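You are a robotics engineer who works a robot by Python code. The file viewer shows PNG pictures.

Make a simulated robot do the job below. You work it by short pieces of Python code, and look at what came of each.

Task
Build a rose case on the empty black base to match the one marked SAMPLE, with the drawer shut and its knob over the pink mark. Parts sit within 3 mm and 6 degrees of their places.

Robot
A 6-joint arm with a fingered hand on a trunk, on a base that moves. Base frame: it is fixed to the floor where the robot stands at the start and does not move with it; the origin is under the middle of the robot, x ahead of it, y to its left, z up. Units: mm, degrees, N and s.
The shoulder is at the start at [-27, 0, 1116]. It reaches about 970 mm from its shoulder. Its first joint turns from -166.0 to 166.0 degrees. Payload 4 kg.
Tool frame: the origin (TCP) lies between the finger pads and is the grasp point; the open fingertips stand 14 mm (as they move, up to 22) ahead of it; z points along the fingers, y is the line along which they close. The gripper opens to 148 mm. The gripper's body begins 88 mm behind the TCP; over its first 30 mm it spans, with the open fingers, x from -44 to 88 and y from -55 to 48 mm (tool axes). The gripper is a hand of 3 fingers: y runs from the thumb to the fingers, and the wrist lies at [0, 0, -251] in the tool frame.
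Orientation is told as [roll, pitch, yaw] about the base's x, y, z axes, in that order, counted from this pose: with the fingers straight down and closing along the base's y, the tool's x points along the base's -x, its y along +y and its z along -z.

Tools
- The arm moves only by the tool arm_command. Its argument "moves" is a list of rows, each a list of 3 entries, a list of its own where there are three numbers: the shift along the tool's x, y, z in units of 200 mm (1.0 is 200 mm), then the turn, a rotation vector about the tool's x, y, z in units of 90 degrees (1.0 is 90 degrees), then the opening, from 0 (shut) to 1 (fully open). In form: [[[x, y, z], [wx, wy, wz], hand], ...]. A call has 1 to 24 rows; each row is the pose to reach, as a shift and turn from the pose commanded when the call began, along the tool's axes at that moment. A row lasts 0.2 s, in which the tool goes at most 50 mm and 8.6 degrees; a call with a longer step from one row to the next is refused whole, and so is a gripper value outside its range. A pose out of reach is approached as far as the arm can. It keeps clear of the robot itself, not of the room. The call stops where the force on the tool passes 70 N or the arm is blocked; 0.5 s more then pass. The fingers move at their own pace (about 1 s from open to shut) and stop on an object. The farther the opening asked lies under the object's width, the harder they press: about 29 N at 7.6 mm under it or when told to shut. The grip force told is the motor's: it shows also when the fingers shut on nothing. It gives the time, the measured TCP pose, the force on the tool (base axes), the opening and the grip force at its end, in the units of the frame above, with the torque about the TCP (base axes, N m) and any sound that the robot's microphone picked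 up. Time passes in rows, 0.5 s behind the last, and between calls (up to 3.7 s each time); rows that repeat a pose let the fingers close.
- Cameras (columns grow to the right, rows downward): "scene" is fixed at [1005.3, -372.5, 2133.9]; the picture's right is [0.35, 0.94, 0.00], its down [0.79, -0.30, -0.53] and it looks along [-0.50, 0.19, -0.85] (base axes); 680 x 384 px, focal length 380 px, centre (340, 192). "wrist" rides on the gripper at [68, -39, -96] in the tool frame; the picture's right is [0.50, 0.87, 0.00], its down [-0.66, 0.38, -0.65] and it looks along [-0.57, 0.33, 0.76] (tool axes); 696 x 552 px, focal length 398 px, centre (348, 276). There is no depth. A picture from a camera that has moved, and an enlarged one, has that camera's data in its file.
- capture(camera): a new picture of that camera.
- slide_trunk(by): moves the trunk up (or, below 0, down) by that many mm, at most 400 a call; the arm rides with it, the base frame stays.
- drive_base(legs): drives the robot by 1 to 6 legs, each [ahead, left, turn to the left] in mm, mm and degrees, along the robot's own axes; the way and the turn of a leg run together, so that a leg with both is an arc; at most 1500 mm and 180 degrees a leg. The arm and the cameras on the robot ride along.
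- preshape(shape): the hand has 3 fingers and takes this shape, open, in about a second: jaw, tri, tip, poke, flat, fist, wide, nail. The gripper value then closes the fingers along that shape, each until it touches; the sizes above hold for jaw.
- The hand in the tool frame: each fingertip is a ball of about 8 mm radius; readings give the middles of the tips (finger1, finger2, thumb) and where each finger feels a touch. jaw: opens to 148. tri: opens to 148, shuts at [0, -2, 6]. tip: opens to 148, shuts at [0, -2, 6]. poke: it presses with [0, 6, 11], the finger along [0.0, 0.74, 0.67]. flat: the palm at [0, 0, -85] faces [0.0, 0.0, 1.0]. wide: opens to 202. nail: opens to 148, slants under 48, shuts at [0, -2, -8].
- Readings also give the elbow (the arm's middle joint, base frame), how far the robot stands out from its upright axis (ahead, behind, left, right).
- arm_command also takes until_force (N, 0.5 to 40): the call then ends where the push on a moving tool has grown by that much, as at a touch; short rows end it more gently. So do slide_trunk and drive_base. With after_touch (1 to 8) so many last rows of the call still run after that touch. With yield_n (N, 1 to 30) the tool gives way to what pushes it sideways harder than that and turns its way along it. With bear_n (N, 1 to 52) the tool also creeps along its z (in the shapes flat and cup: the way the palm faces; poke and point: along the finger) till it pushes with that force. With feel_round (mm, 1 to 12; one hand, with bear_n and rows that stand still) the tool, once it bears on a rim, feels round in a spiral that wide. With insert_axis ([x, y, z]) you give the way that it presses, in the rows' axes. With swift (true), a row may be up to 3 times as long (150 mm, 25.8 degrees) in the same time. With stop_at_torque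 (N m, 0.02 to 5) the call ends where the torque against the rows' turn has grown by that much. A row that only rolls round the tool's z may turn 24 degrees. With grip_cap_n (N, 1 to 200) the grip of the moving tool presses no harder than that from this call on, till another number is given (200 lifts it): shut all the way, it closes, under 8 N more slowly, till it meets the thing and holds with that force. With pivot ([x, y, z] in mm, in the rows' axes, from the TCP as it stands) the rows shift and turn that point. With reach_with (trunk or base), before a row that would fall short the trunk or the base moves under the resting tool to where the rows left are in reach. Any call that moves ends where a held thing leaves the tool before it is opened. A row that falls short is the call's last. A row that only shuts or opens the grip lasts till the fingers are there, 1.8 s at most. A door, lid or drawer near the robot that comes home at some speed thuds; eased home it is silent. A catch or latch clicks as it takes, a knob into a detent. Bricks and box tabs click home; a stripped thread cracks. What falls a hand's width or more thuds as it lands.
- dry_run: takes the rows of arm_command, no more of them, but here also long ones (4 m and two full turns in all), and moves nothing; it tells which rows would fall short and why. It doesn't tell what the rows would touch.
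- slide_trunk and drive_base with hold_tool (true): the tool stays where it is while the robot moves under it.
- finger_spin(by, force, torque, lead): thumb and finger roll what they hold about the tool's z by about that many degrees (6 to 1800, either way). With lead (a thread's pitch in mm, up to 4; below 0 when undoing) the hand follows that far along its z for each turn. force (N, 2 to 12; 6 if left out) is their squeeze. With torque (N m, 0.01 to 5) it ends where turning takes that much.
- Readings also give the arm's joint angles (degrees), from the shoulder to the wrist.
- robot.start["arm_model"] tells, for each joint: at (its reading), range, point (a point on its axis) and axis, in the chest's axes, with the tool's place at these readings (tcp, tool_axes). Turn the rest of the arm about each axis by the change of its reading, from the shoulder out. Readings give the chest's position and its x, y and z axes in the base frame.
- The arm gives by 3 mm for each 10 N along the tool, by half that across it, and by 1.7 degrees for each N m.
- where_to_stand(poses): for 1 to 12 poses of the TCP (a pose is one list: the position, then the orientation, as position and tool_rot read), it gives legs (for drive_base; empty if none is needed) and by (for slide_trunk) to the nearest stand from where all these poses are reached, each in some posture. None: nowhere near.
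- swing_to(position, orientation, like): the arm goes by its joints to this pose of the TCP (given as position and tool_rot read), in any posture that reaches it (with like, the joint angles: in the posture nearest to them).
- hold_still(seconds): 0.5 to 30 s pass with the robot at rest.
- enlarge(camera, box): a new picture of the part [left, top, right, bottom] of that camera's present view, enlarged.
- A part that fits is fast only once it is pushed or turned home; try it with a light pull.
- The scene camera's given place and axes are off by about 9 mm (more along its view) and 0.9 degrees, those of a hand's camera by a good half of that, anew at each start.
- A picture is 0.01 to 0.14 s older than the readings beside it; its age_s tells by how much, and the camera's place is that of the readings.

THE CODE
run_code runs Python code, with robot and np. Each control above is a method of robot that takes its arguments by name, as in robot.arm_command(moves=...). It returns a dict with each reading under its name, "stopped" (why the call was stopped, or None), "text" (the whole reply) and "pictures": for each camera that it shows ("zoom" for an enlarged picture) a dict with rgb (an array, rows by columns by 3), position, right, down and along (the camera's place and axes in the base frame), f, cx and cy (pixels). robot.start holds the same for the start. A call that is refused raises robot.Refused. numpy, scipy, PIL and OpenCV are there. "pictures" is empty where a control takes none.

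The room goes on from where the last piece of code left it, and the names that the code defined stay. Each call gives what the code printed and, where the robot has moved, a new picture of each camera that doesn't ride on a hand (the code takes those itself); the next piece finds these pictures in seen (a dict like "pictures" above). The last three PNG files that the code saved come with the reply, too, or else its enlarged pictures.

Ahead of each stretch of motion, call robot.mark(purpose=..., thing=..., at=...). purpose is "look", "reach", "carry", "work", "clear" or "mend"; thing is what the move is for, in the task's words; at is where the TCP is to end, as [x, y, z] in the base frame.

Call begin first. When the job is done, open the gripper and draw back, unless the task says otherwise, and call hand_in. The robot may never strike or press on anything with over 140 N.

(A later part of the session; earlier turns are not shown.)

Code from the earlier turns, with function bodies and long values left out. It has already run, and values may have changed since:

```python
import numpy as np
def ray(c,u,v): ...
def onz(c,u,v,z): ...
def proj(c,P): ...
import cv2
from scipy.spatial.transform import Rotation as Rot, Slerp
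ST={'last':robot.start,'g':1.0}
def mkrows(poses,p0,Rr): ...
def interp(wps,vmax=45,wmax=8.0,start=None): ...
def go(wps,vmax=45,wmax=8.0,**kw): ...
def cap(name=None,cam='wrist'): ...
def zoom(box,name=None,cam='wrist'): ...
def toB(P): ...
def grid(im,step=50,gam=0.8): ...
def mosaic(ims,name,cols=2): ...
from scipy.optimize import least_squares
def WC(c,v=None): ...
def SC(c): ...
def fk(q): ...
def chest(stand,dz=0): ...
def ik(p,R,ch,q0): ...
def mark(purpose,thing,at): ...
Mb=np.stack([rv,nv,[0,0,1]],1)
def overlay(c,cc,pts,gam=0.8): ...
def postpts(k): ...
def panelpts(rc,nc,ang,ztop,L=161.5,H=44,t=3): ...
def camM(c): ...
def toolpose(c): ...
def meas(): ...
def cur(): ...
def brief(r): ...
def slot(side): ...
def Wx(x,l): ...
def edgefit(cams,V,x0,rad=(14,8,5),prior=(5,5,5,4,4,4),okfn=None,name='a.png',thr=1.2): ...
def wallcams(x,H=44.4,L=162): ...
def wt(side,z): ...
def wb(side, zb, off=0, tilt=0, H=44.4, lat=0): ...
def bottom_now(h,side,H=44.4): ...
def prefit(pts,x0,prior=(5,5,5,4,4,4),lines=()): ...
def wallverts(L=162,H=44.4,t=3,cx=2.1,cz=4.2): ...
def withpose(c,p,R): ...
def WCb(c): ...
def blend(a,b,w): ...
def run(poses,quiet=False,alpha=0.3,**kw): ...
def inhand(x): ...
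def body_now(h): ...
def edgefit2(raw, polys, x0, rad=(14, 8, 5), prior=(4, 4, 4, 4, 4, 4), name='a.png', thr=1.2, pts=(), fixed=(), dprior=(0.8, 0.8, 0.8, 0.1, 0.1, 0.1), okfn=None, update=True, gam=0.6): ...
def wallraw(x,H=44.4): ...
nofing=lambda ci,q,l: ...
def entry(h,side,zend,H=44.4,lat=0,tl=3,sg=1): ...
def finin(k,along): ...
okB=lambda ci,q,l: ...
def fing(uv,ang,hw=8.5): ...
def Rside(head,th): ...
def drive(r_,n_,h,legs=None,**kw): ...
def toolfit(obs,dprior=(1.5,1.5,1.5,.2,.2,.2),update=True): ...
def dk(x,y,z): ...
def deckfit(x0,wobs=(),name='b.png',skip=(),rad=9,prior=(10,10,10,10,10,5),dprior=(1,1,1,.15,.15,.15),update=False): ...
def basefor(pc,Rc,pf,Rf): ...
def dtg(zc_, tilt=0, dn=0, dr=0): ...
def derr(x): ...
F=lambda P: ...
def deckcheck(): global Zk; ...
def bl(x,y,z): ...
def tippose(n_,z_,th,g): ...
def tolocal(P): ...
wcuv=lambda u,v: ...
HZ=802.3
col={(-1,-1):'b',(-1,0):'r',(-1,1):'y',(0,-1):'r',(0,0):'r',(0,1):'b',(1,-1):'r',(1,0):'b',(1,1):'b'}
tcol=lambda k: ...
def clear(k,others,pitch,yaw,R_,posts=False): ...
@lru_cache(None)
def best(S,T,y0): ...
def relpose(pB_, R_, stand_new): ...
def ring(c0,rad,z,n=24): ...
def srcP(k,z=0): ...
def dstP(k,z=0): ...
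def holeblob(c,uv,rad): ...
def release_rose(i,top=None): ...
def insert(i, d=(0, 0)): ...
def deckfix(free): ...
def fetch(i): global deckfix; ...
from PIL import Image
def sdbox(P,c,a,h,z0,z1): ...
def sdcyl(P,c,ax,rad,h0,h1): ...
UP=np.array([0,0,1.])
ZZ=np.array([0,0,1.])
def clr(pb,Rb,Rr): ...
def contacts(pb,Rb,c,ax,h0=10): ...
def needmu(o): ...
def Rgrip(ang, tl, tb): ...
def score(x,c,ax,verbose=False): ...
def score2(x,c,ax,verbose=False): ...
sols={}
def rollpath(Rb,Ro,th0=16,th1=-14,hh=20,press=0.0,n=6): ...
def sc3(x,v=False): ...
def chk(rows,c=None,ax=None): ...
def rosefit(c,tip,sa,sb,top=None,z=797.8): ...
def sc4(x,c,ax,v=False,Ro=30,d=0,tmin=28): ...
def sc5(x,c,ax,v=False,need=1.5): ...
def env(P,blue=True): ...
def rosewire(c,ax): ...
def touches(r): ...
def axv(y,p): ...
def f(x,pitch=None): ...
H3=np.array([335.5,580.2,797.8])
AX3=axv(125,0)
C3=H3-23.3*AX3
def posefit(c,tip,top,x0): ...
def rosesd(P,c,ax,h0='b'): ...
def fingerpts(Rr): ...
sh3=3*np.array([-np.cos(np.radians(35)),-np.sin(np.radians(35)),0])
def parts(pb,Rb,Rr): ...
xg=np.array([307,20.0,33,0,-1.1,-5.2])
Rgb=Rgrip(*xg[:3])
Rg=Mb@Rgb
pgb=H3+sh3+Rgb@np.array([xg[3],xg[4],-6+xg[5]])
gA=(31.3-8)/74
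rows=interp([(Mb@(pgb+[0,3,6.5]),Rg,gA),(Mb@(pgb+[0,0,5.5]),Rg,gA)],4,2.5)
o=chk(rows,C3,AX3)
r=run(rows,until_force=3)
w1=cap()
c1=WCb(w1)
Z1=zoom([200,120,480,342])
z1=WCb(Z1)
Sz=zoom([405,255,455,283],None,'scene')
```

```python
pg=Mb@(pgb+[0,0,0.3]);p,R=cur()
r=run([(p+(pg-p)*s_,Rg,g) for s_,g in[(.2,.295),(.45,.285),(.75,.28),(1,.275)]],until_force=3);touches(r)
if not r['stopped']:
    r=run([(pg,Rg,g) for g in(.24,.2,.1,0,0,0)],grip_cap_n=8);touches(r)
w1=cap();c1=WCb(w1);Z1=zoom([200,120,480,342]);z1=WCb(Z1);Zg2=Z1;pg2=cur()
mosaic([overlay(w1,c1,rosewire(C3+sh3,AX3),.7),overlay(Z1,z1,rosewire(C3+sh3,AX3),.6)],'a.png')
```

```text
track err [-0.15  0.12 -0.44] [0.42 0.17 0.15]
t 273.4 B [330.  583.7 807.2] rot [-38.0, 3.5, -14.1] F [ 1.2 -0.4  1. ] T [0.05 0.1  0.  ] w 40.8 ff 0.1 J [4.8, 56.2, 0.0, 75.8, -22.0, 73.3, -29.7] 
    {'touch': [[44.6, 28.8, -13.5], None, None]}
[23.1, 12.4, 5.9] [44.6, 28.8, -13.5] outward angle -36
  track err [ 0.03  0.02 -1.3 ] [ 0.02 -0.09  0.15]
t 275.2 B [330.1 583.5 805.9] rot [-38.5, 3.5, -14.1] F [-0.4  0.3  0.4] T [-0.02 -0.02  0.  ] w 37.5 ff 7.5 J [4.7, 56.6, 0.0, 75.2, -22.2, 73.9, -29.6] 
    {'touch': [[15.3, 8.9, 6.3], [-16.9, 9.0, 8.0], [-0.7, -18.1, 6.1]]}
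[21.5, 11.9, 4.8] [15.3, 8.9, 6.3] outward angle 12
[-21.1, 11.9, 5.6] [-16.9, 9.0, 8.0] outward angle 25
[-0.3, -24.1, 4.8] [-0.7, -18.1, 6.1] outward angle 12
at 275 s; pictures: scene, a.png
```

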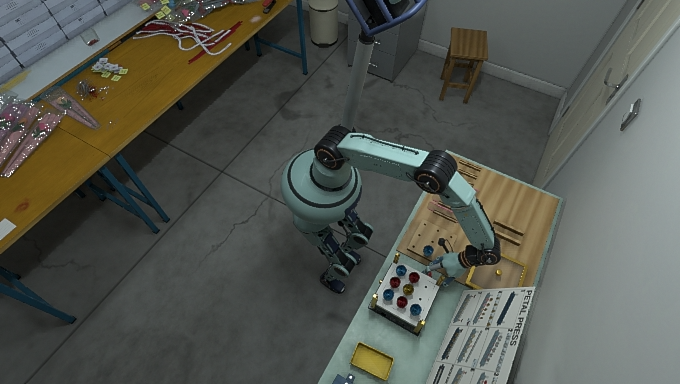

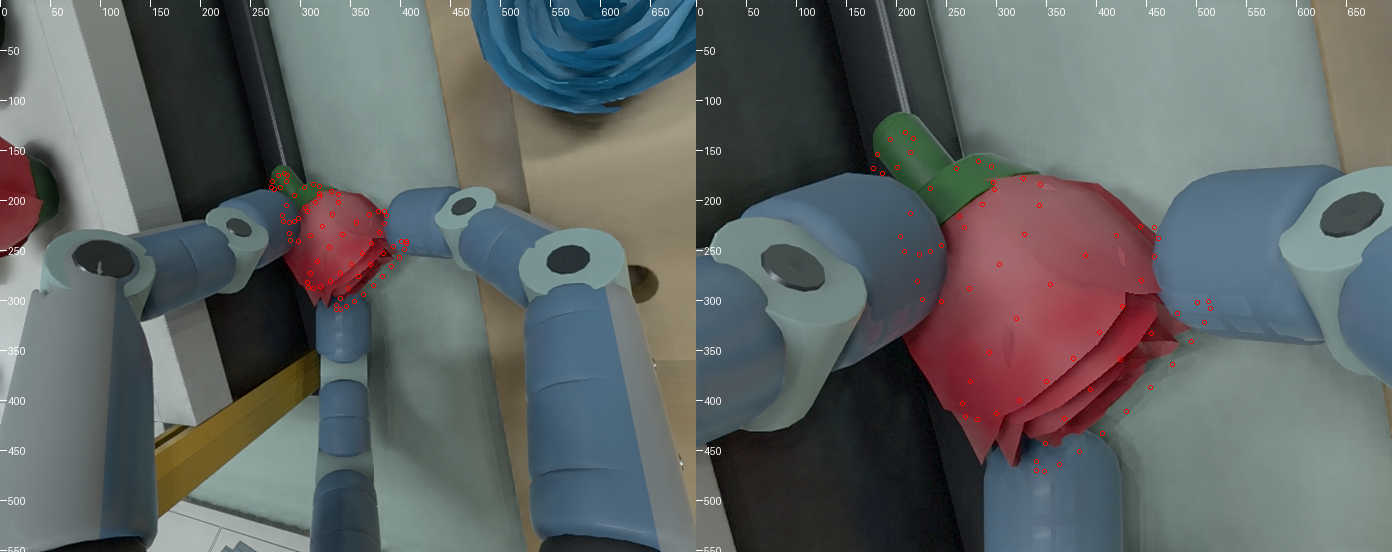

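```python
p,R=cur();mark('mend','red rose',p+[0,0,14])
r=run([(p+Mb@np.array([-.05*z,0,z]),Rg,0.0) for z in(2,5,9,12,14,14)]);touches(r)
w1=cap();c1=WCb(w1);Z1=zoom([200,120,480,342]);z1=WCb(Z1)
mosaic([grid(Zg2['rgb'],gam=.6),grid(Z1['rgb'],gam=.6)],'a.png')
Sz=zoom([405,255,455,283],None,'scene');grid(Sz['rgb'],gam=.7).save('b.png')
```

```text
track err [ 0.33  0.55 -0.01] [-0.   -0.13  0.13]
t 276.6 B [329.3 584.4 821.3] rot [-38.5, 3.5, -14.1] F [-0.7  0.6 -0.2] T [-0.03  0.01 -0.01] w 36.7 ff 7.7 J [4.7, 54.9, 0.0, 76.1, -22.1, 74.7, -29.9] 
    {'touch': [[14.9, 10.6, 6.2], [-17.0, 7.7, 7.3], [-1.1, -19.2, 6.1]]}
[20.0, 11.1, 4.1] [14.9, 10.6, 6.2] outward angle 22
[-21.1, 11.9, 5.6] [-17.0, 7.7, 7.3] outward angle 16
[-0.3, -24.1, 4.8] [-1.1, -19.2, 6.1] outward angle 15
at 277 s; pictures: scene, a.png, b.png
```

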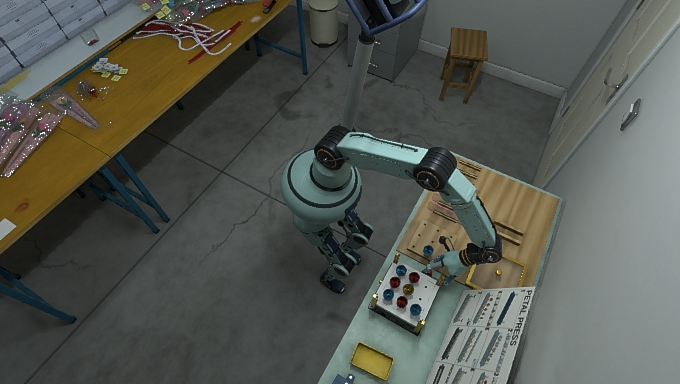

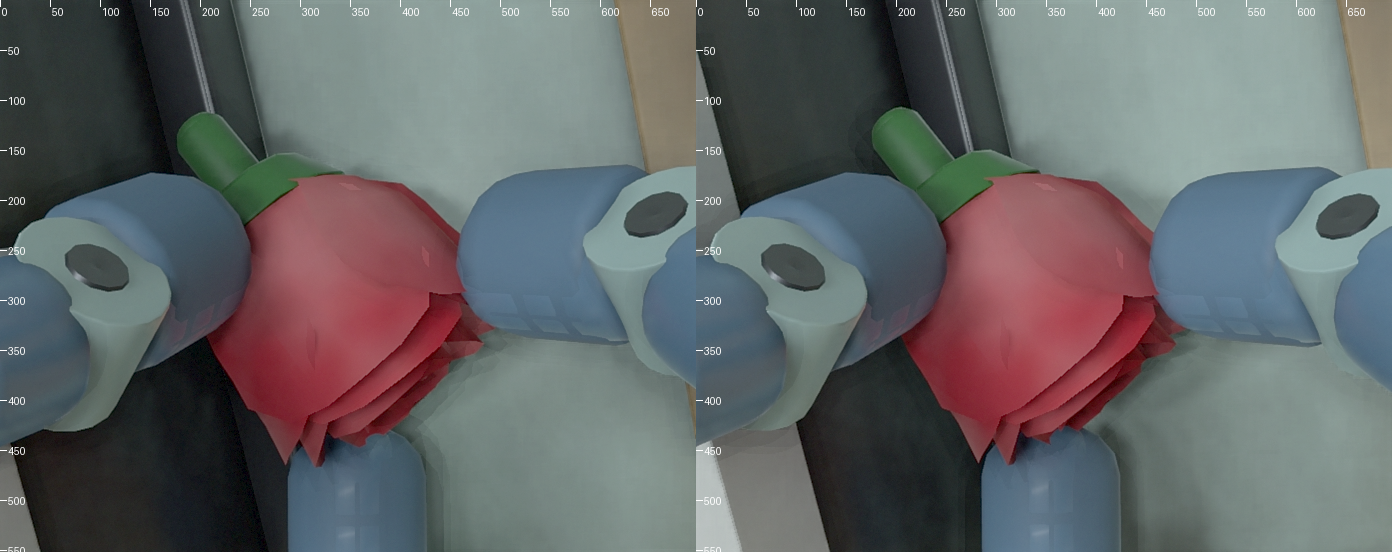

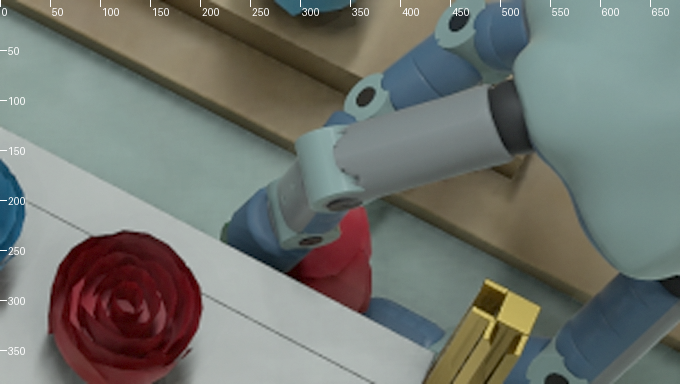

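```python
Zh=zoom([200,120,480,342]);Zs_=zoom([255,145,335,208])
I3=np.eye(3)
def incam(Z): return WC(withpose(Z,np.zeros(3),I3))
zh=WCb(Zh);p,R=cur()
a=cv2.cvtColor(Z1['rgb'],cv2.COLOR_RGB2GRAY)[200:420,260:440];b=cv2.cvtColor(Zh['rgb'],cv2.COLOR_RGB2GRAY)[180:440,240:460]
m=cv2.matchTemplate(b,a,cv2.TM_CCOEFF_NORMED);print('shift since',np.array(cv2.minMaxLoc(m)[3])-20)
tipsH=np.array([[20.5,11.5,4.5],[-21.1,11.9,5.6],[-0.3,-24.1,4.8]])
def f(x):
    ax=axv(x[3],x[4]);c=x[:3]-23.3*ax
    o=[(proj(zh,Mb@(c-11.3*ax))-(197,131))/3,(proj(zh,Mb@(c+35*ax))-(383,368))/10]
    o.append((rosesd(np.array([toB(p+R@t) for t in tipsH]),c,ax)-6.5)/1.0)
    o.append([(x[2]-(797.8+15))/1.5,x[4]/4]);return np.concatenate(o)
s_=least_squares(f,[332,577,812,127,0]);print(s_.x.round(1),s_.fun.round(1))
ax=axv(*s_.x[3:]);c=s_.x[:3]-23.3*ax
rax=R.T@Mb@ax;rtip=R.T@(Mb@(c-12*ax)-p);print('in hand axis',rax.round(3),'tip',rtip.round(1),'tau',np.degrees(np.arcsin(-rax[2])))
mosaic([overlay(Zh,zh,rosewire(c,ax),.6),overlay(Zs_,WCb(Zs_),rosewire(c,ax),.6)],'a.png')
```

```text
shift since [0 0]
[335.3 575.8 811.5 121.5   2.8] [ 0.2  0.1  1.3  0.2  0.8  0.8 -1.2 -0.9  0.7]
in hand axis [-0.07  0.75 -0.66] tip [  1.9 -28.2  37.2] tau 41.454592355657304
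at 277 s; pictures: a.png
```

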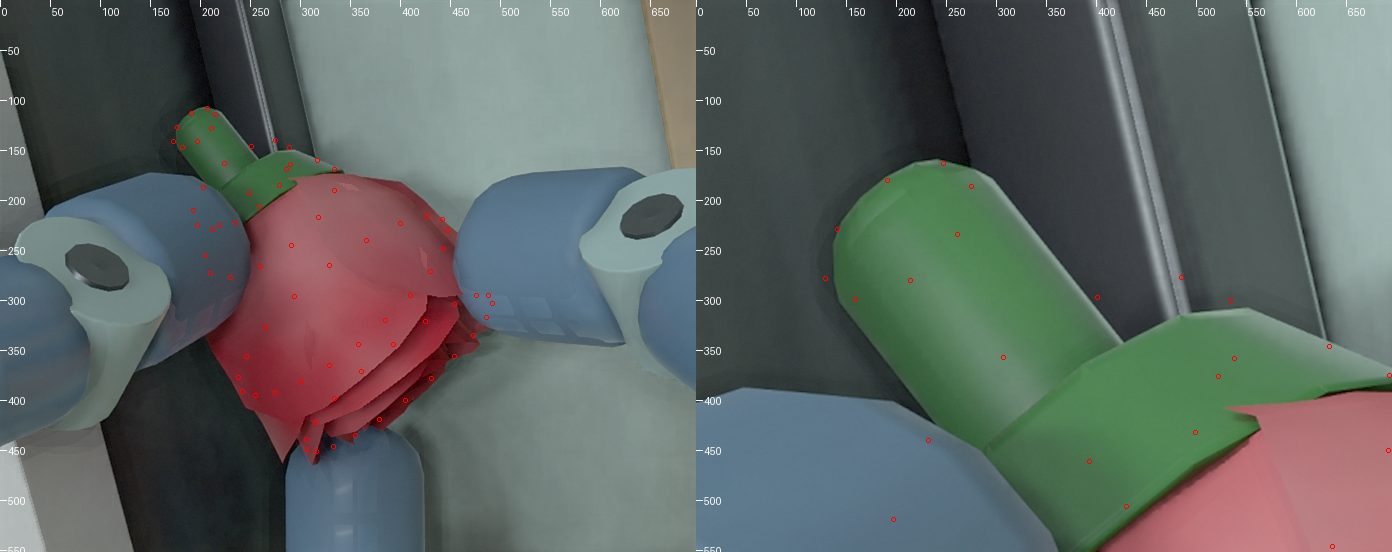

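```python
def Rstand(head):
    # tool orientation (base) with the held rose upright and the tool heading along bench angle head
    a=rax/np.linalg.norm(rax);f_=ZZ-(ZZ@a)*a;f_/=np.linalg.norm(f_);T=np.stack([f_,np.cross(a,f_),a],1)
    h=axv(head,0);W=np.stack([h,np.cross(UP,h),UP],1);return Mb@W@T.T
ch=(np.array(r['chest position']),np.array(r['chest axes']).T);print(ch[0],chest(ST['stand'])[0])
hole=srcP((0,1),HZ);print(toB(hole))
for hd in(80,85,90,95):
    Rs_=Rstand(hd);ph=hole+[0,0,10]-Rs_@rtip;q,e=ik(ph,Rs_,ch,[0,45,0,135,0,-70,0]);print(hd,toB(ph).round(1),q.round(1),round(e,1))
print(r['joint angles'])
```

```text
[ 188.4  -92.3 1120.2] [ 186.59  -90.17 1120.3 ]
[199.76 602.98 802.3 ]
80 [197.4 594.1 858.1] [ -5.5  33.5   0.  141.6  15.  -51.8  -5.4] 0.0
85 [198.1 593.9 858.1] [ -2.3  33.4   0.  142.2   6.8 -52.2  -5.4] 0.0
90 [198.9 593.8 858.1] [  0.9  33.4   0.  142.4  -1.4 -52.4  -5.5] 0.0
95 [199.7 593.8 858.1] [  4.2  33.4   0.  142.1  -9.6 -52.2  -5.5] 0.0
[4.7, 54.9, 0.0, 76.1, -22.1, 74.7, -29.9]
at 277 s; pictures: none, as the robot has not moved
```

```python
from scipy.interpolate import PchipInterpolator
q0=np.array(r['joint angles']);Rs_=Rstand(89.5);ph=hole+[0,0,9]-Rs_@rtip;qb,e=ik(ph,Rs_,ch,[0,45,0,135,0,-70,0])
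p,R=cur();qa,e=ik(p,R,ch,q0);print(qa.round(1),qb.round(1))
hc=rtip+35.3*rax;Hs=toB(p+R@hc);He=toB(ph+Rs_@hc)
def FKb(q): pp,RR,_=fk(q);return ch[0]+ch[1]@pp,ch[1]@RR
ss=[0,.12,.3,.55,.85,1];HP_=PchipInterpolator(ss,np.array([Hs,Hs+[-8,6,18],[290,612,856],[225,625,866],He+[2,3,10],He]))
# the wrist's pitch runs evenly; its two rolls come to their end values early
def pose_at(s,qg):
    k=np.clip(s/.5,0,1);k=k*k*(3-2*k);j5=qa[4]+(qb[4]-qa[4])*k;j7=qa[6]+(qb[6]-qa[6])*k
    u=np.clip((s-.06)/.94,0,1);zt=np.degrees(np.arctan2((Mb.T@R)[1,2],-(Mb.T@R)[2,2]));ze=np.degrees(np.arctan2((Mb.T@Rs_)[1,2],-(Mb.T@Rs_)[2,2]));want=zt+(ze-zt)*u
    def f(x):
        q=np.array([x[0],x[1],0,x[2],j5,x[3],j7]);pp,RR=FKb(q);z=(Mb.T@RR)[:,2]
        return np.r_[toB(pp+RR@hc)-HP_(s),3*(np.degrees(np.arctan2(z[1],-z[2]))-want)]
    x=least_squares(f,qg[[0,1,3,5]]).x;q=np.array([x[0],x[1],0,x[2],j5,x[3],j7]);return q,FKb(q)
n=19;wts=np.ones(n);wts[0]=wts[-1]=.4;wts[1]=wts[-2]=.75;S_=np.cumsum(wts)/wts.sum();rows=[];qg=qa
for s_ in S_:
    qg,(pp,RR)=pose_at(s_,qg);rows.append((pp,RR,0.0));cc=toB(pp+RR@(rtip+12*rax));axx=Mb.T@RR@rax
    rc=min((env(cc+h*axx)-rr) for h,rr in[(-10,4),(3,10),(18,19),(27,19)])
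    prev=rows[-2] if len(rows)>1 else (p,R)
    print(toB(pp).round(0),qg.round(0),'clr',round(clr(toB(pp),Mb.T@RR,[24.5]*3),1),'rose',round(float(rc),1),'step',round(np.linalg.norm(pp-prev[0])),round(np.degrees(Rot.from_matrix(prev[1].T@RR).magnitude()),1))
print(robot.dry_run(moves=mkrows(rows,p,R))['text'])
```

```text
[  4.9  54.8   0.   76.3 -22.1  74.6 -30. ] [  0.6  33.6   0.  142.3  -0.6 -52.5  -5.4]
[329. 584. 825.] [  5.  54.   0.  76. -22.  75. -30.] clr 6.6 rose 5.9 step 4 0.3
[326. 586. 831.] [  5.  53.   0.  76. -21.  75. -29.] clr 10.0 rose 8.7 step 7 1.9
[322. 590. 841.] [  6.  49.   0.  81. -19.  70. -26.] clr 13.1 rose 12.4 step 11 6.7
[313. 598. 851.] [  6.  46.   0.  84. -16.  65. -23.] clr 18.6 rose 21.3 step 16 8.0
[301. 609. 862.] [  7.  43.   0.  86. -12.  61. -18.] clr 28.8 rose 35.3 step 20 8.6
[288. 617. 869.] [  7.  40.   0.  90.  -8.  55. -14.] clr 39.1 rose 32.7 step 17 8.6
[274. 620. 873.] [  7.  37.   0.  94.  -5.  49. -10.] clr 39.9 rose 25.8 step 15 8.0
[256. 623. 876.] [ 6. 34.  0. 99. -2. 42. -7.] clr 39.3 rose 25.8 step 18 6.7
[240. 625. 879.] [  5.  31.   0. 104.  -1.  35.  -6.] clr 41.9 rose 32.5 step 17 5.4
[227. 625. 880.] [  3.  29.   0. 109.  -1.  27.  -5.] clr 44.4 rose 34.7 step 13 5.2
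[220. 623. 880.] [  2.  27.   0. 114.  -1.  19.  -5.] clr 43.6 rose 32.7 step 8 5.1
[214. 619. 878.] [  2.  25.   0. 119.  -1.  10.  -5.] clr 40.8 rose 29.9 step 8 5.1
[208. 613. 876.] [  1.  24.   0. 125.  -1.   1.  -5.] clr 37.0 rose 26.7 step 8 5.1
[204. 607. 874.] [  1.  24.   0. 129.  -1.  -9.  -5.] clr 33.3 rose 23.2 step 8 5.1
[202. 601. 871.] [  1.  25.   0. 134.  -1. -19.  -5.] clr 30.2 rose 19.7 step 7 5.1
[200. 598. 867.] [  1.  27.   0. 137.  -1. -29.  -5.] clr 27.4 rose 16.3 step 5 5.1
[199. 596. 863.] [  1.  29.   0. 140.  -1. -40.  -5.] clr 24.9 rose 12.2 step 5 5.1
[199. 594. 859.] [  1.  32.   0. 142.  -1. -48.  -5.] clr 23.6 rose 8.8 step 4 3.8
[199. 594. 857.] [  1.  34.   0. 142.  -1. -53.  -5.] clr 23.3 rose 7.0 step 2 2.0
every row is in reach
fingertips at the last pose, as now bent (base frame): [[576.0, 252.0, 861.0], [605.0, 223.0, 864.0], [575.0, 220.0, 836.0]]
at 277 s; pictures: scene
```

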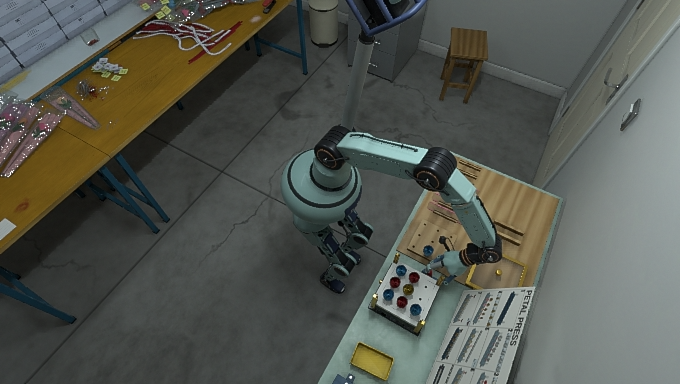

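```python
HP_=PchipInterpolator(ss,np.array([Hs,Hs+[-8,6,17],[290,612,848],[225,625,855],He+[2,3,5],He]))
n=20;wts=np.r_[.45,.7,.8,.8,.8,.8,.85,1,1.2,1.3,1.3,1.3,1.3,1.3,1.3,1.3,1.3,1.2,.9,.45];S_=np.cumsum(wts)/wts.sum();rows=[];qg=qa
for s_ in S_:
    qg,(pp,RR)=pose_at(min(s_,1),qg);rows.append((pp,RR,0.0))
rows[-1]=(ph,Rs_,0.0);st=[round(np.degrees(Rot.from_matrix(a[1].T@b[1]).magnitude()),1) for a,b in zip([(p,R)]+rows,rows)];print(max(st),min(clr(toB(a),Mb.T@b,[24.5]*3) for a,b,_ in rows));assert max(st)<8.5
mark('mend','red rose',ph-[0,0,20]);r=run(rows);touches(r)
w1=cap();c1=WCb(w1);Z1=zoom([200,120,480,342]);z1=WCb(Z1);Z3=zoom([215,100,335,195]);z3=WCb(Z3)
p,R=cur();W_=rosewire(toB(p+R@(rtip+12*rax)),Mb.T@R@rax);Hl=ring(hole,4.5,HZ,12)
mosaic([grid(Zh['rgb'],gam=.6),overlay(Z1,z1,W_+Hl,.6),overlay(w1,c1,[srcP(k,HZ) for k in col],.7),overlay(Z3,z3,W_+Hl,.6)],'a.png')
```

```text
8.0 6.554718286489347
  track err [-0.17  1.39  0.46] [-0.15  0.27 -0.11]
t 281.1 B [198.  595.5 857.7] rot [48.2, -3.8, -46.9] F [-0.3 -0.  -0.2] T [-0.02 -0.01  0.01] w 37.0 ff 7.6 J [0.4, 33.5, 0.0, 142.0, -0.6, -52.1, -5.1] 
    {'touch': [[14.1, 9.0, 4.5], [-16.2, 8.1, 7.8], [-1.0, -19.9, 5.5]]}
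[20.0, 11.1, 4.1] [14.1, 9.0, 4.5] outward angle 4
[-21.4, 11.1, 5.2] [-16.2, 8.1, 7.8] outward angle 23
[-0.3, -24.1, 4.8] [-1.0, -19.9, 5.5] outward angle 9
at 281 s; pictures: scene, a.png
```

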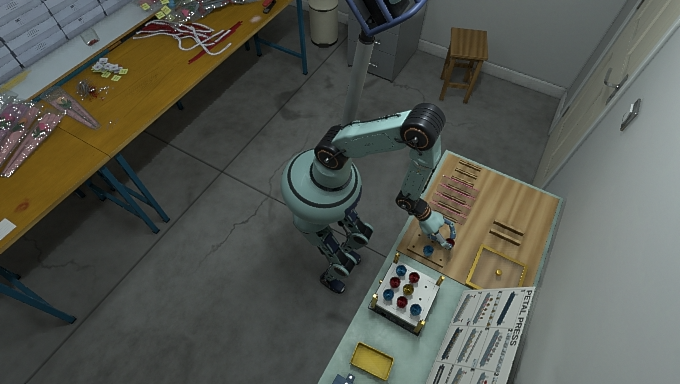

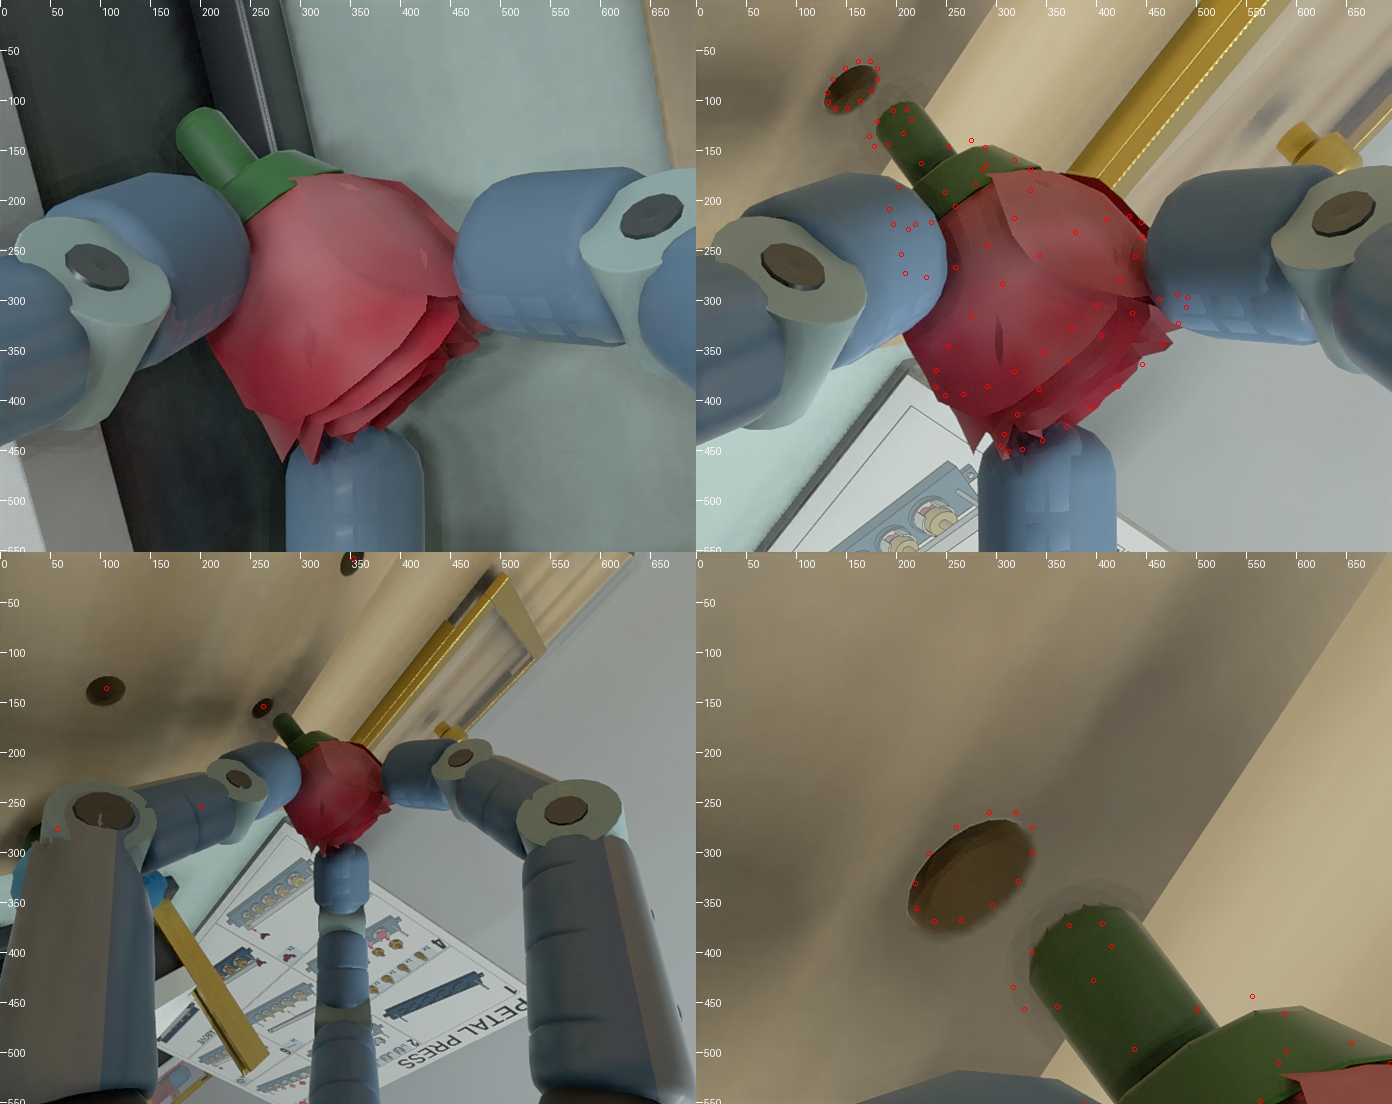

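```python
p,R=cur();tipw=p+R@rtip;uv=proj(z3,tipw);o_,d_=ray(z3,uv[0]+19,uv[1]-20);tip2=o_+d_*np.linalg.norm(tipw-o_)
hobs=onz(z3,270,326,HZ);print('tip',toB(tipw),toB(tip2),'hole seen',toB(hobs),'cam',toB(o_))
u,v=proj(SC(seen['scene']),tipw+[0,0,25]);Sz=zoom([u-24,v-14,u+26,v+14],None,'scene');sz=SC(Sz)
hcw=p+R@hc;ax2=(hcw-tip2)/np.linalg.norm(hcw-tip2)
overlay(Sz,sz,ring(tip2+47*ax2,16,(tip2+47*ax2)[2],16)+[tip2+45*ax2,tip2]+[srcP(k,HZ) for k in col]+[p+R@np.array(t) for t in r['fingertips']],.7).resize((1360,768),Image.BICUBIC).save('a.png')
```

```text
tip [199.65 603.36 811.43] [198.13 604.14 811.28] hole seen [200.6  602.72 802.3 ] cam [133.39 491.12 888.06]
at 281 s; pictures: a.png
```

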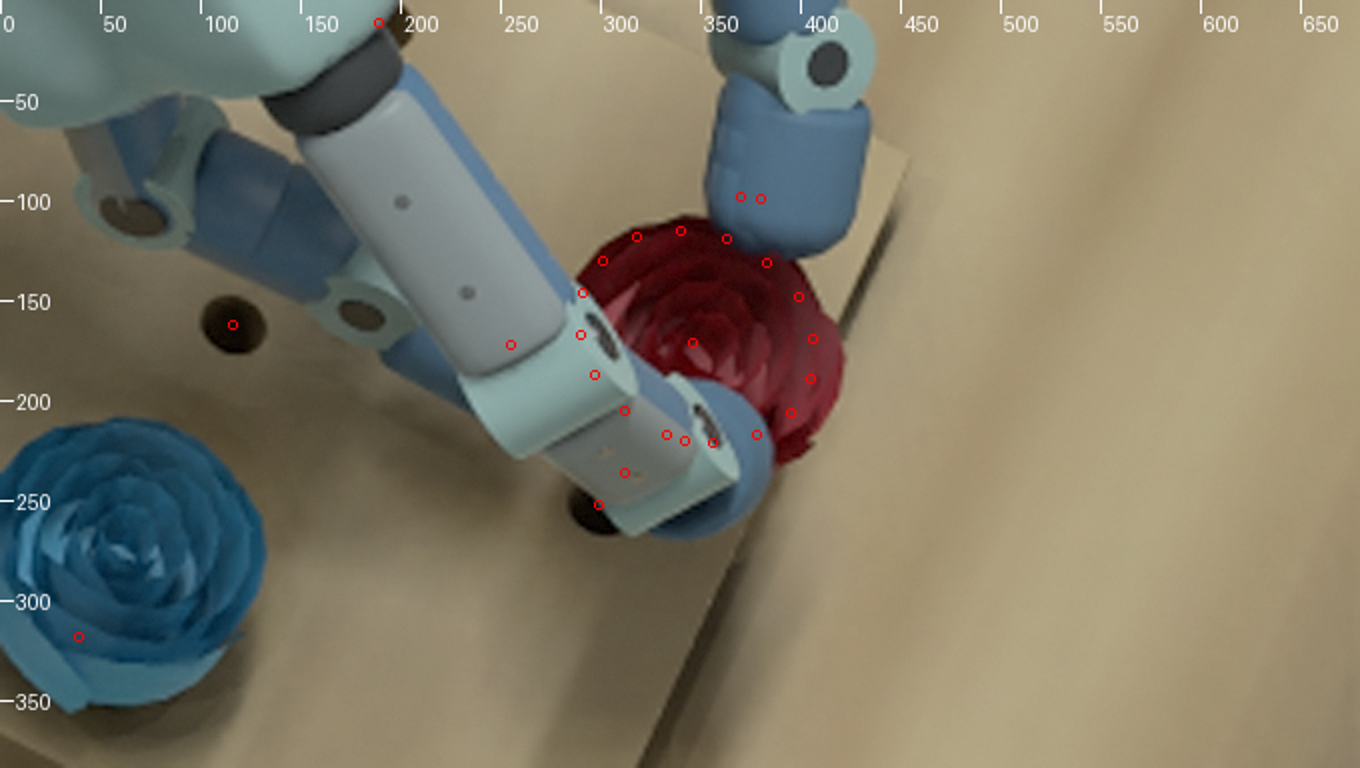

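```python
rtip=R.T@(tip2-p);rax=R.T@ax2
pt=p+Mb@np.array([2.4,-2.0,-7.0]);r=run([(p+Mb@np.array([2.6,-1.6,-3]),Rs_,0),(pt,Rs_,0)])
Z4=zoom([235,115,335,194]);z4=WCb(Z4);p,R=cur();W_=rosewire(toB(p+R@(rtip+12*rax)),Mb.T@R@rax);Hl=ring(hole,4.6,HZ,12)
mosaic([overlay(Z4,z4,W_+Hl,.5),grid(Z4['rgb'],gam=.5)],'a.png');print(toB(p+R@rtip))
```

```text
track err [-1.03 -0.65  0.57] [-0.25  0.24 -0.09]
t 281.8 B [200.2 591.9 850.6] rot [48.1, -3.8, -46.9] F [-0.6 -0.   0.5] T [-0.    0.01  0.  ] w 37.0 ff 8.4 J [0.9, 34.8, 0.0, 142.0, -1.0, -53.2, -5.1] 
    {'touch': [[14.5, 9.1, 5.0], [-17.1, 8.1, 6.4], [-0.8, -19.6, 6.0]]}
[200.23 601.93 804.45]
at 282 s; pictures: scene, a.png
```

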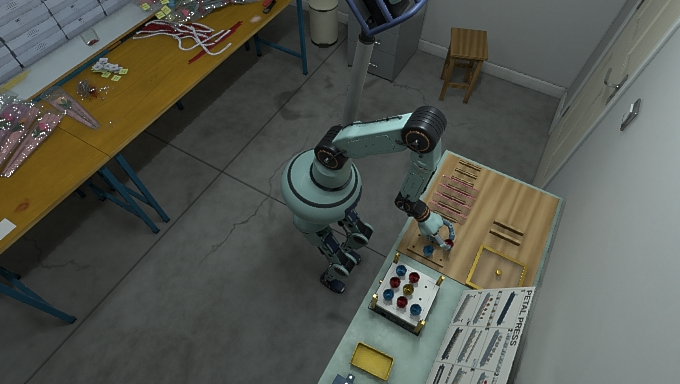

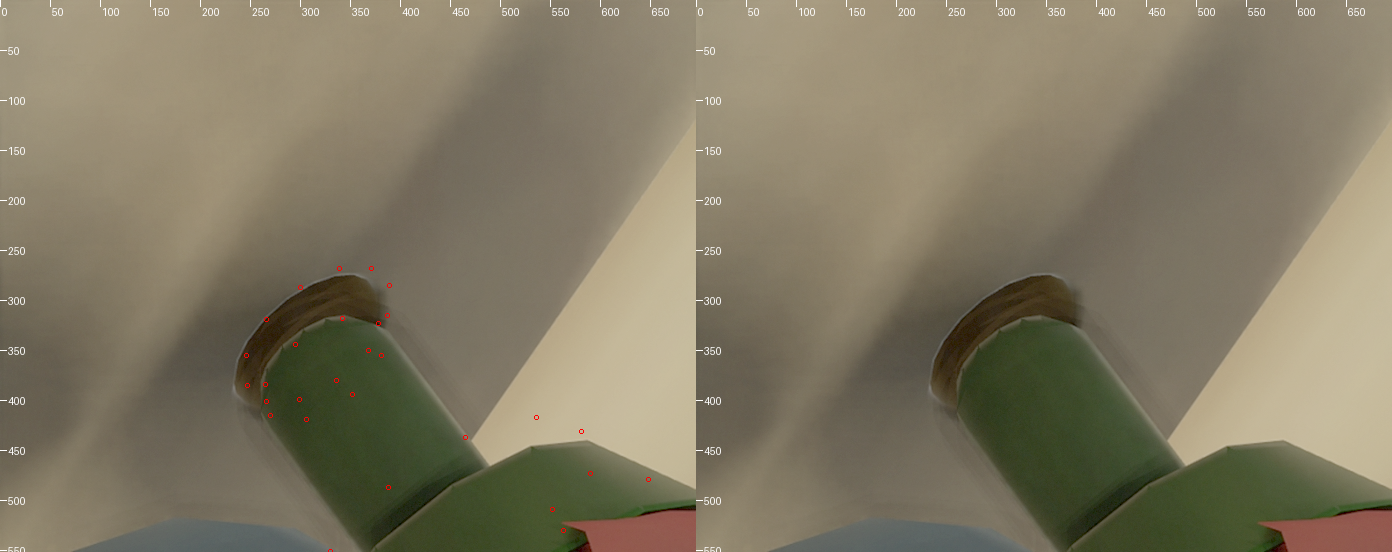

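```python
p,R=cur();pt=p+Mb@np.array([0.3,0.3,-13])
r=go([(p+Mb@np.array([0.3,0.3,-4]),Rs_,0,1.4),(pt,Rs_,0,3)],until_force=1.6);touches(r)
Z4=zoom([235,115,335,194]);z4=WCb(Z4);p,R=cur();W_=rosewire(toB(p+R@(rtip+12*rax)),Mb.T@R@rax)
Z1=zoom([200,120,480,342])
mosaic([overlay(Z4,z4,W_+Hl,.5),grid(Z1['rgb'],gam=.5)],'a.png');print(toB(p+R@rtip))
```

```text
t 283.1 B [202.5 593.6 848.6] rot [48.5, -4.3, -47.0] F [-0.2 -0.5 -0.3] T [0.   0.04 0.02] w 36.7 ff 7.9 J [0.8, 35.5, 0.0, 141.8, -0.6, -54.0, -5.6] STOP stopped in row 4: the force on the tool changed by as much as was asked; the commanded pose now lies on the row's line, as far along as the tool got
    {'touch': [[13.8, 9.2, 5.1], [-16.5, 7.7, 7.2], [-1.4, -18.7, 5.8]]}
[20.0, 11.1, 4.1] [13.8, 9.2, 5.1] outward angle 9
[-21.4, 11.1, 5.2] [-16.5, 7.7, 7.2] outward angle 19
[-0.3, -24.1, 4.8] [-1.4, -18.7, 5.8] outward angle 10
[202.13 602.76 802.32]
at 283 s; pictures: scene, a.png
```

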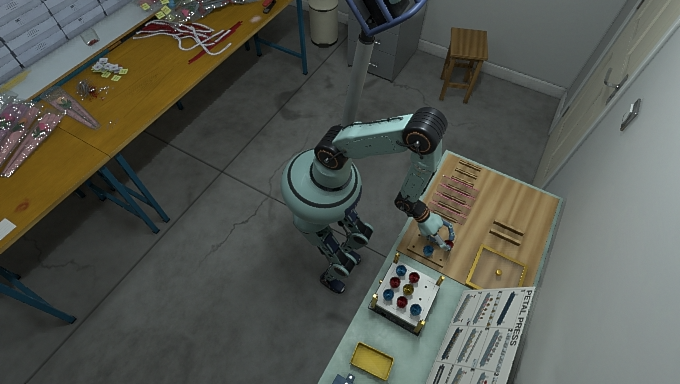

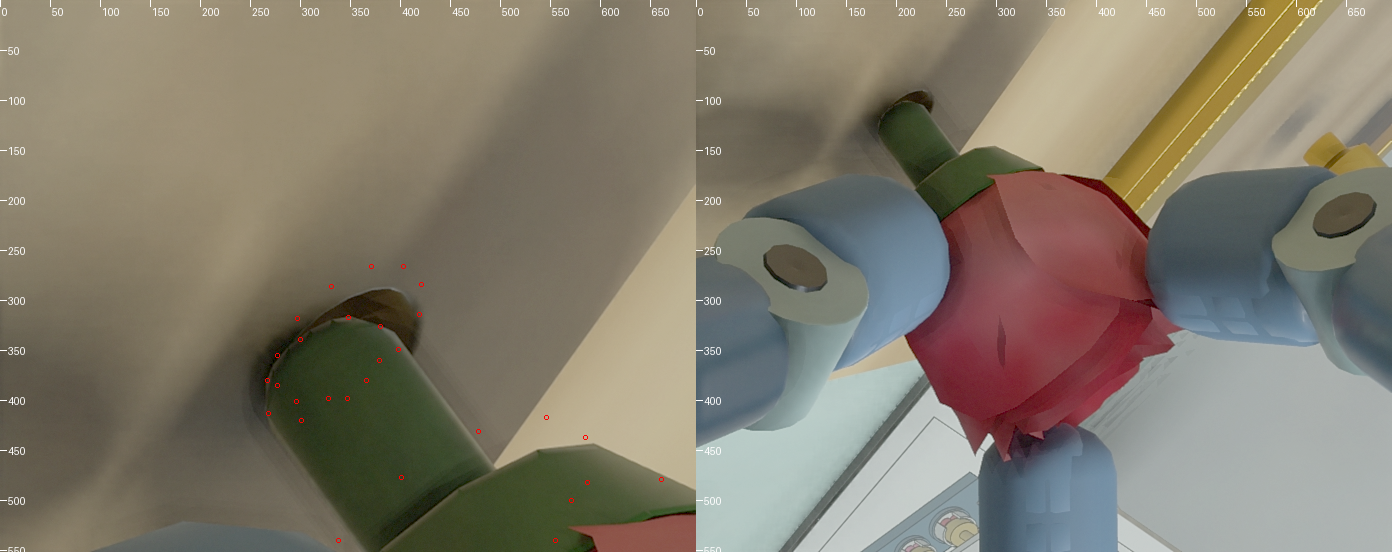

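```python
p,R=cur();pt=p+Mb@np.array([-1.3,0.6,0.2]);r=run([(pt,R,0),(pt,R,0)],alpha=0)
Z4=zoom([235,115,335,194]);grid(Z4['rgb'],gam=.5).save('a.png')
```

```text
track err [ 0.44 -0.2   0.24] [-0.03 -0.03 -0.  ]
t 283.8 B [201.5 593.1 848.8] rot [48.5, -4.3, -47.0] F [-0.3 -0.1  0.4] T [-0.02  0.01 -0.01] w 36.4 ff 7.7 J [0.7, 35.5, 0.0, 141.8, -0.5, -54.0, -5.6] 
    {'touch': [[14.5, 9.1, 4.6], [-16.9, 8.4, 6.5], [-0.7, -18.3, 5.6]]}
at 284 s; pictures: scene, a.png
```

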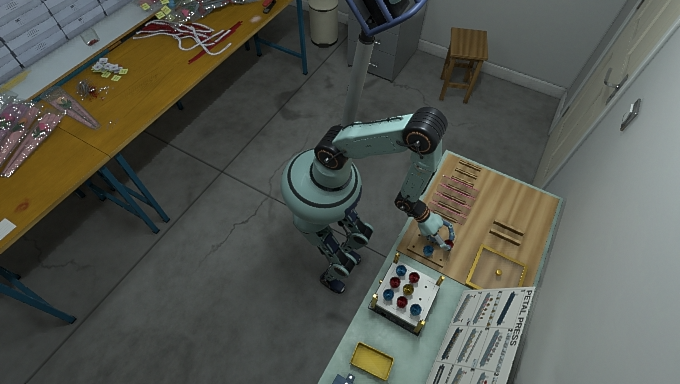

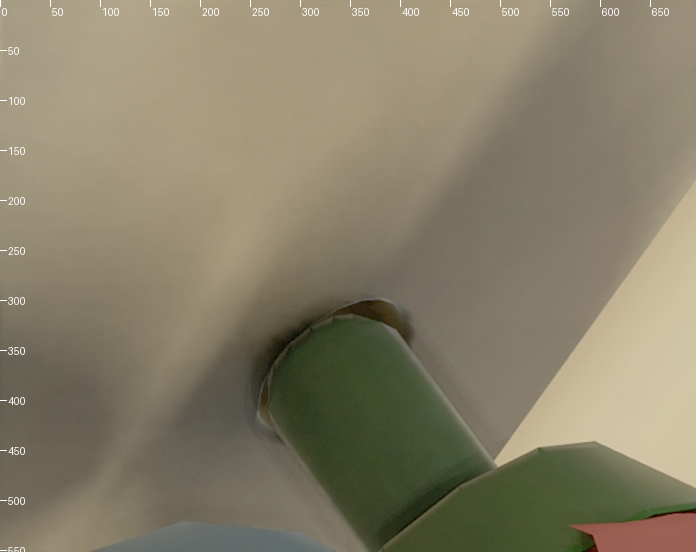

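```python
p,R=cur()
r=go([(p+Mb@np.array([-.2,0,-3]),R,0,1.2),(p+Mb@np.array([-.2,0,-11]),R,0,2.7)],until_force=2.0);touches(r)
Z4=zoom([235,115,335,194]);Z1=zoom([200,120,480,342]);p,R=cur()
mosaic([grid(Z4['rgb'],gam=.5),grid(Z1['rgb'],gam=.5)],'a.png');print(toB(p+R@rtip))
```

```text
t 285.2 B [200.9 592.7 847. ] rot [48.5, -4.3, -47.0] F [1.2 0.2 3. ] T [ 0.03 -0.03  0.  ] w 34.6 ff 6.4 J [0.6, 35.8, 0.0, 141.7, -0.3, -54.3, -5.7] STOP stopped in row 4: the force on the tool changed by as much as was asked; the commanded pose now lies on the row's line, as far along as the tool got
    {'touch': [[13.8, 9.7, 6.4], [-17.2, 9.0, 7.0], [-1.4, -16.0, 6.1]]}
[17.8, 9.2, 4.1] [13.8, 9.7, 6.4] outward angle 30
[-20.9, 12.1, 4.8] [-17.2, 9.0, 7.0] outward angle 25
[-0.8, -21.5, 3.7] [-1.4, -16.0, 6.1] outward angle 23
[200.39 602.71 800.83]
at 285 s; pictures: scene, a.png
```

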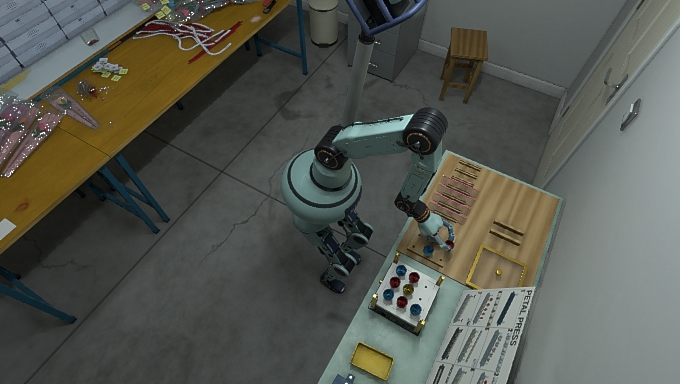

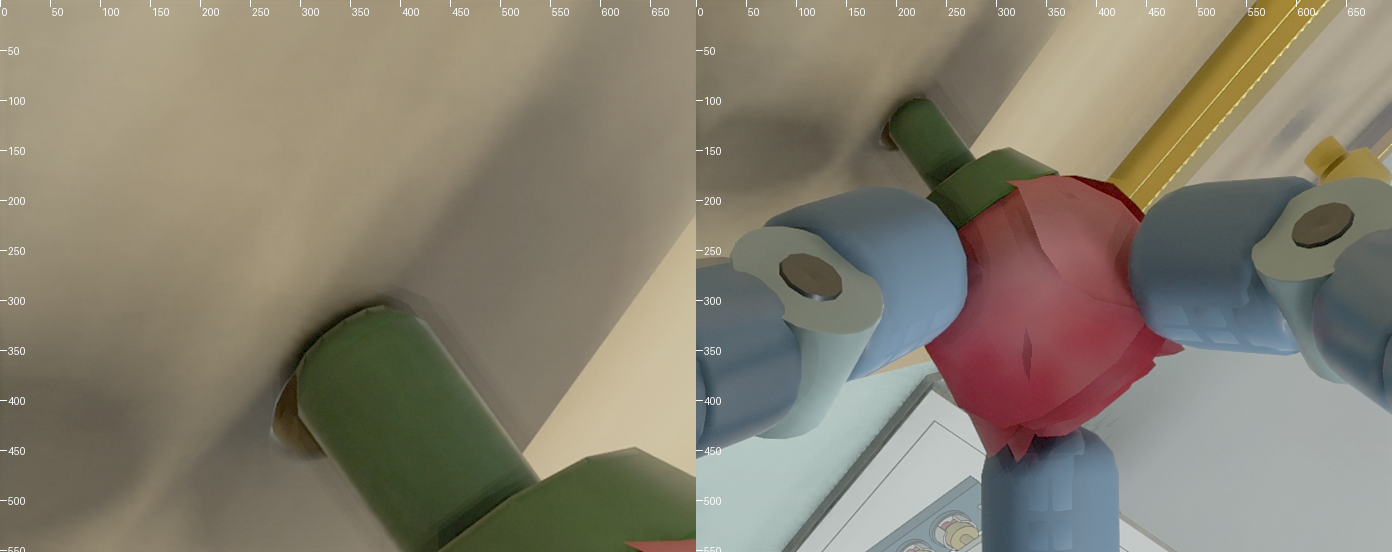

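```python
p,R=cur();pt=p+Mb@np.array([2.2,1.1,0.5]);r=run([(p+Mb@np.array([0.8,0.4,0.7]),R,0),(pt,R,0)],alpha=0);touches(r)
Z4=zoom([235,115,335,194]);Z1=zoom([200,120,480,342])
mosaic([grid(Z4['rgb'],gam=.5),grid(Z1['rgb'],gam=.5)],'a.png')
```

```text
track err [-0.4   1.19  0.03] [-0.09  0.08  0.03]
t 285.9 B [202.  594.5 846.6] rot [48.4, -4.3, -46.9] F [ 0.2 -0.2 -0.9] T [ 0.02 -0.07  0.03] w 33.8 ff 5.8 J [0.9, 35.7, 0.0, 141.4, -0.7, -53.8, -5.6] 
    {'touch': [[13.4, 9.2, 4.8], [-16.3, 8.0, 7.2], [-1.5, -16.5, 5.6]]}
[17.8, 9.2, 4.1] [13.4, 9.2, 4.8] outward angle 9
[-21.4, 10.6, 4.8] [-16.3, 8.0, 7.2] outward angle 23
[0.3, -21.8, 5.3] [-1.5, -16.5, 5.6] outward angle 3
at 286 s; pictures: scene, a.png
```

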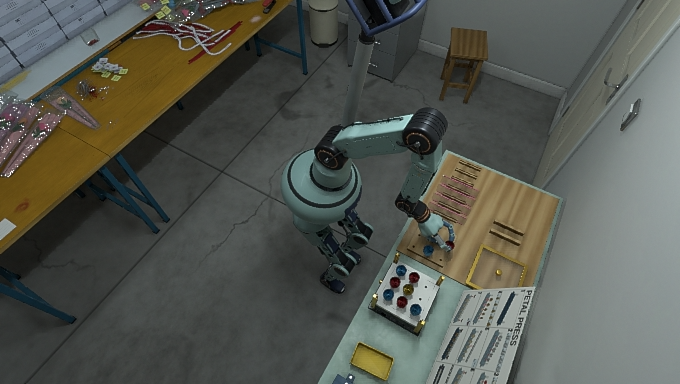

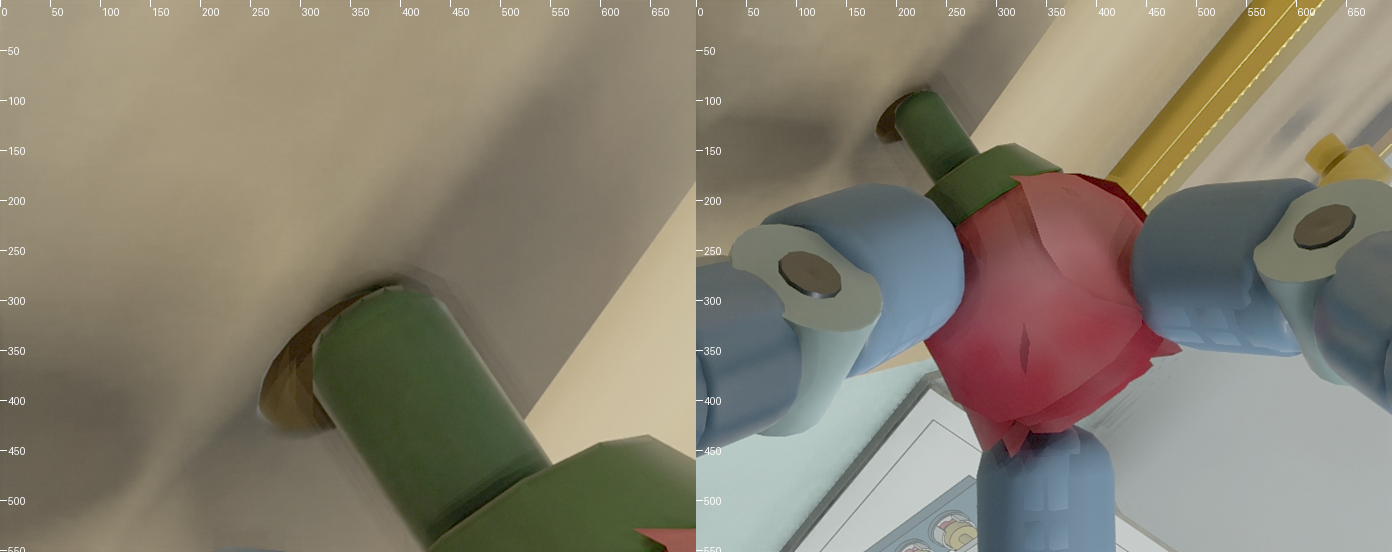

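```python
p,R=cur();pt=p+Mb@np.array([2.0,-1.0,0.0]);r=run([((p+pt)/2,R,0),(pt,R,0)],alpha=0);touches(r)
Z4=zoom([235,115,335,194]);Z1=zoom([200,120,480,342])
mosaic([grid(Z4['rgb'],gam=.5),grid(Z1['rgb'],gam=.5)],'a.png')
```

```text
track err [-2.    1.   -0.55] [-0.08  0.11  0.09]
t 286.5 B [203.4 594.  846.1] rot [48.5, -4.2, -46.8] F [ 0.9  0.4 -0.3] T [-0.01 -0.02  0.  ] w 33.8 ff 5.6 J [1.2, 35.7, 0.0, 141.6, -1.0, -54.0, -5.6] 
    {'touch': [[14.4, 9.2, 4.6], [-17.2, 8.1, 7.5], [-0.8, -15.8, 5.9]]}
[17.8, 9.2, 4.1] [14.4, 9.2, 4.6] outward angle 8
[-21.4, 10.6, 4.8] [-17.2, 8.1, 7.5] outward angle 29
[0.3, -21.8, 5.3] [-0.8, -15.8, 5.9] outward angle 6
at 287 s; pictures: scene, a.png
```

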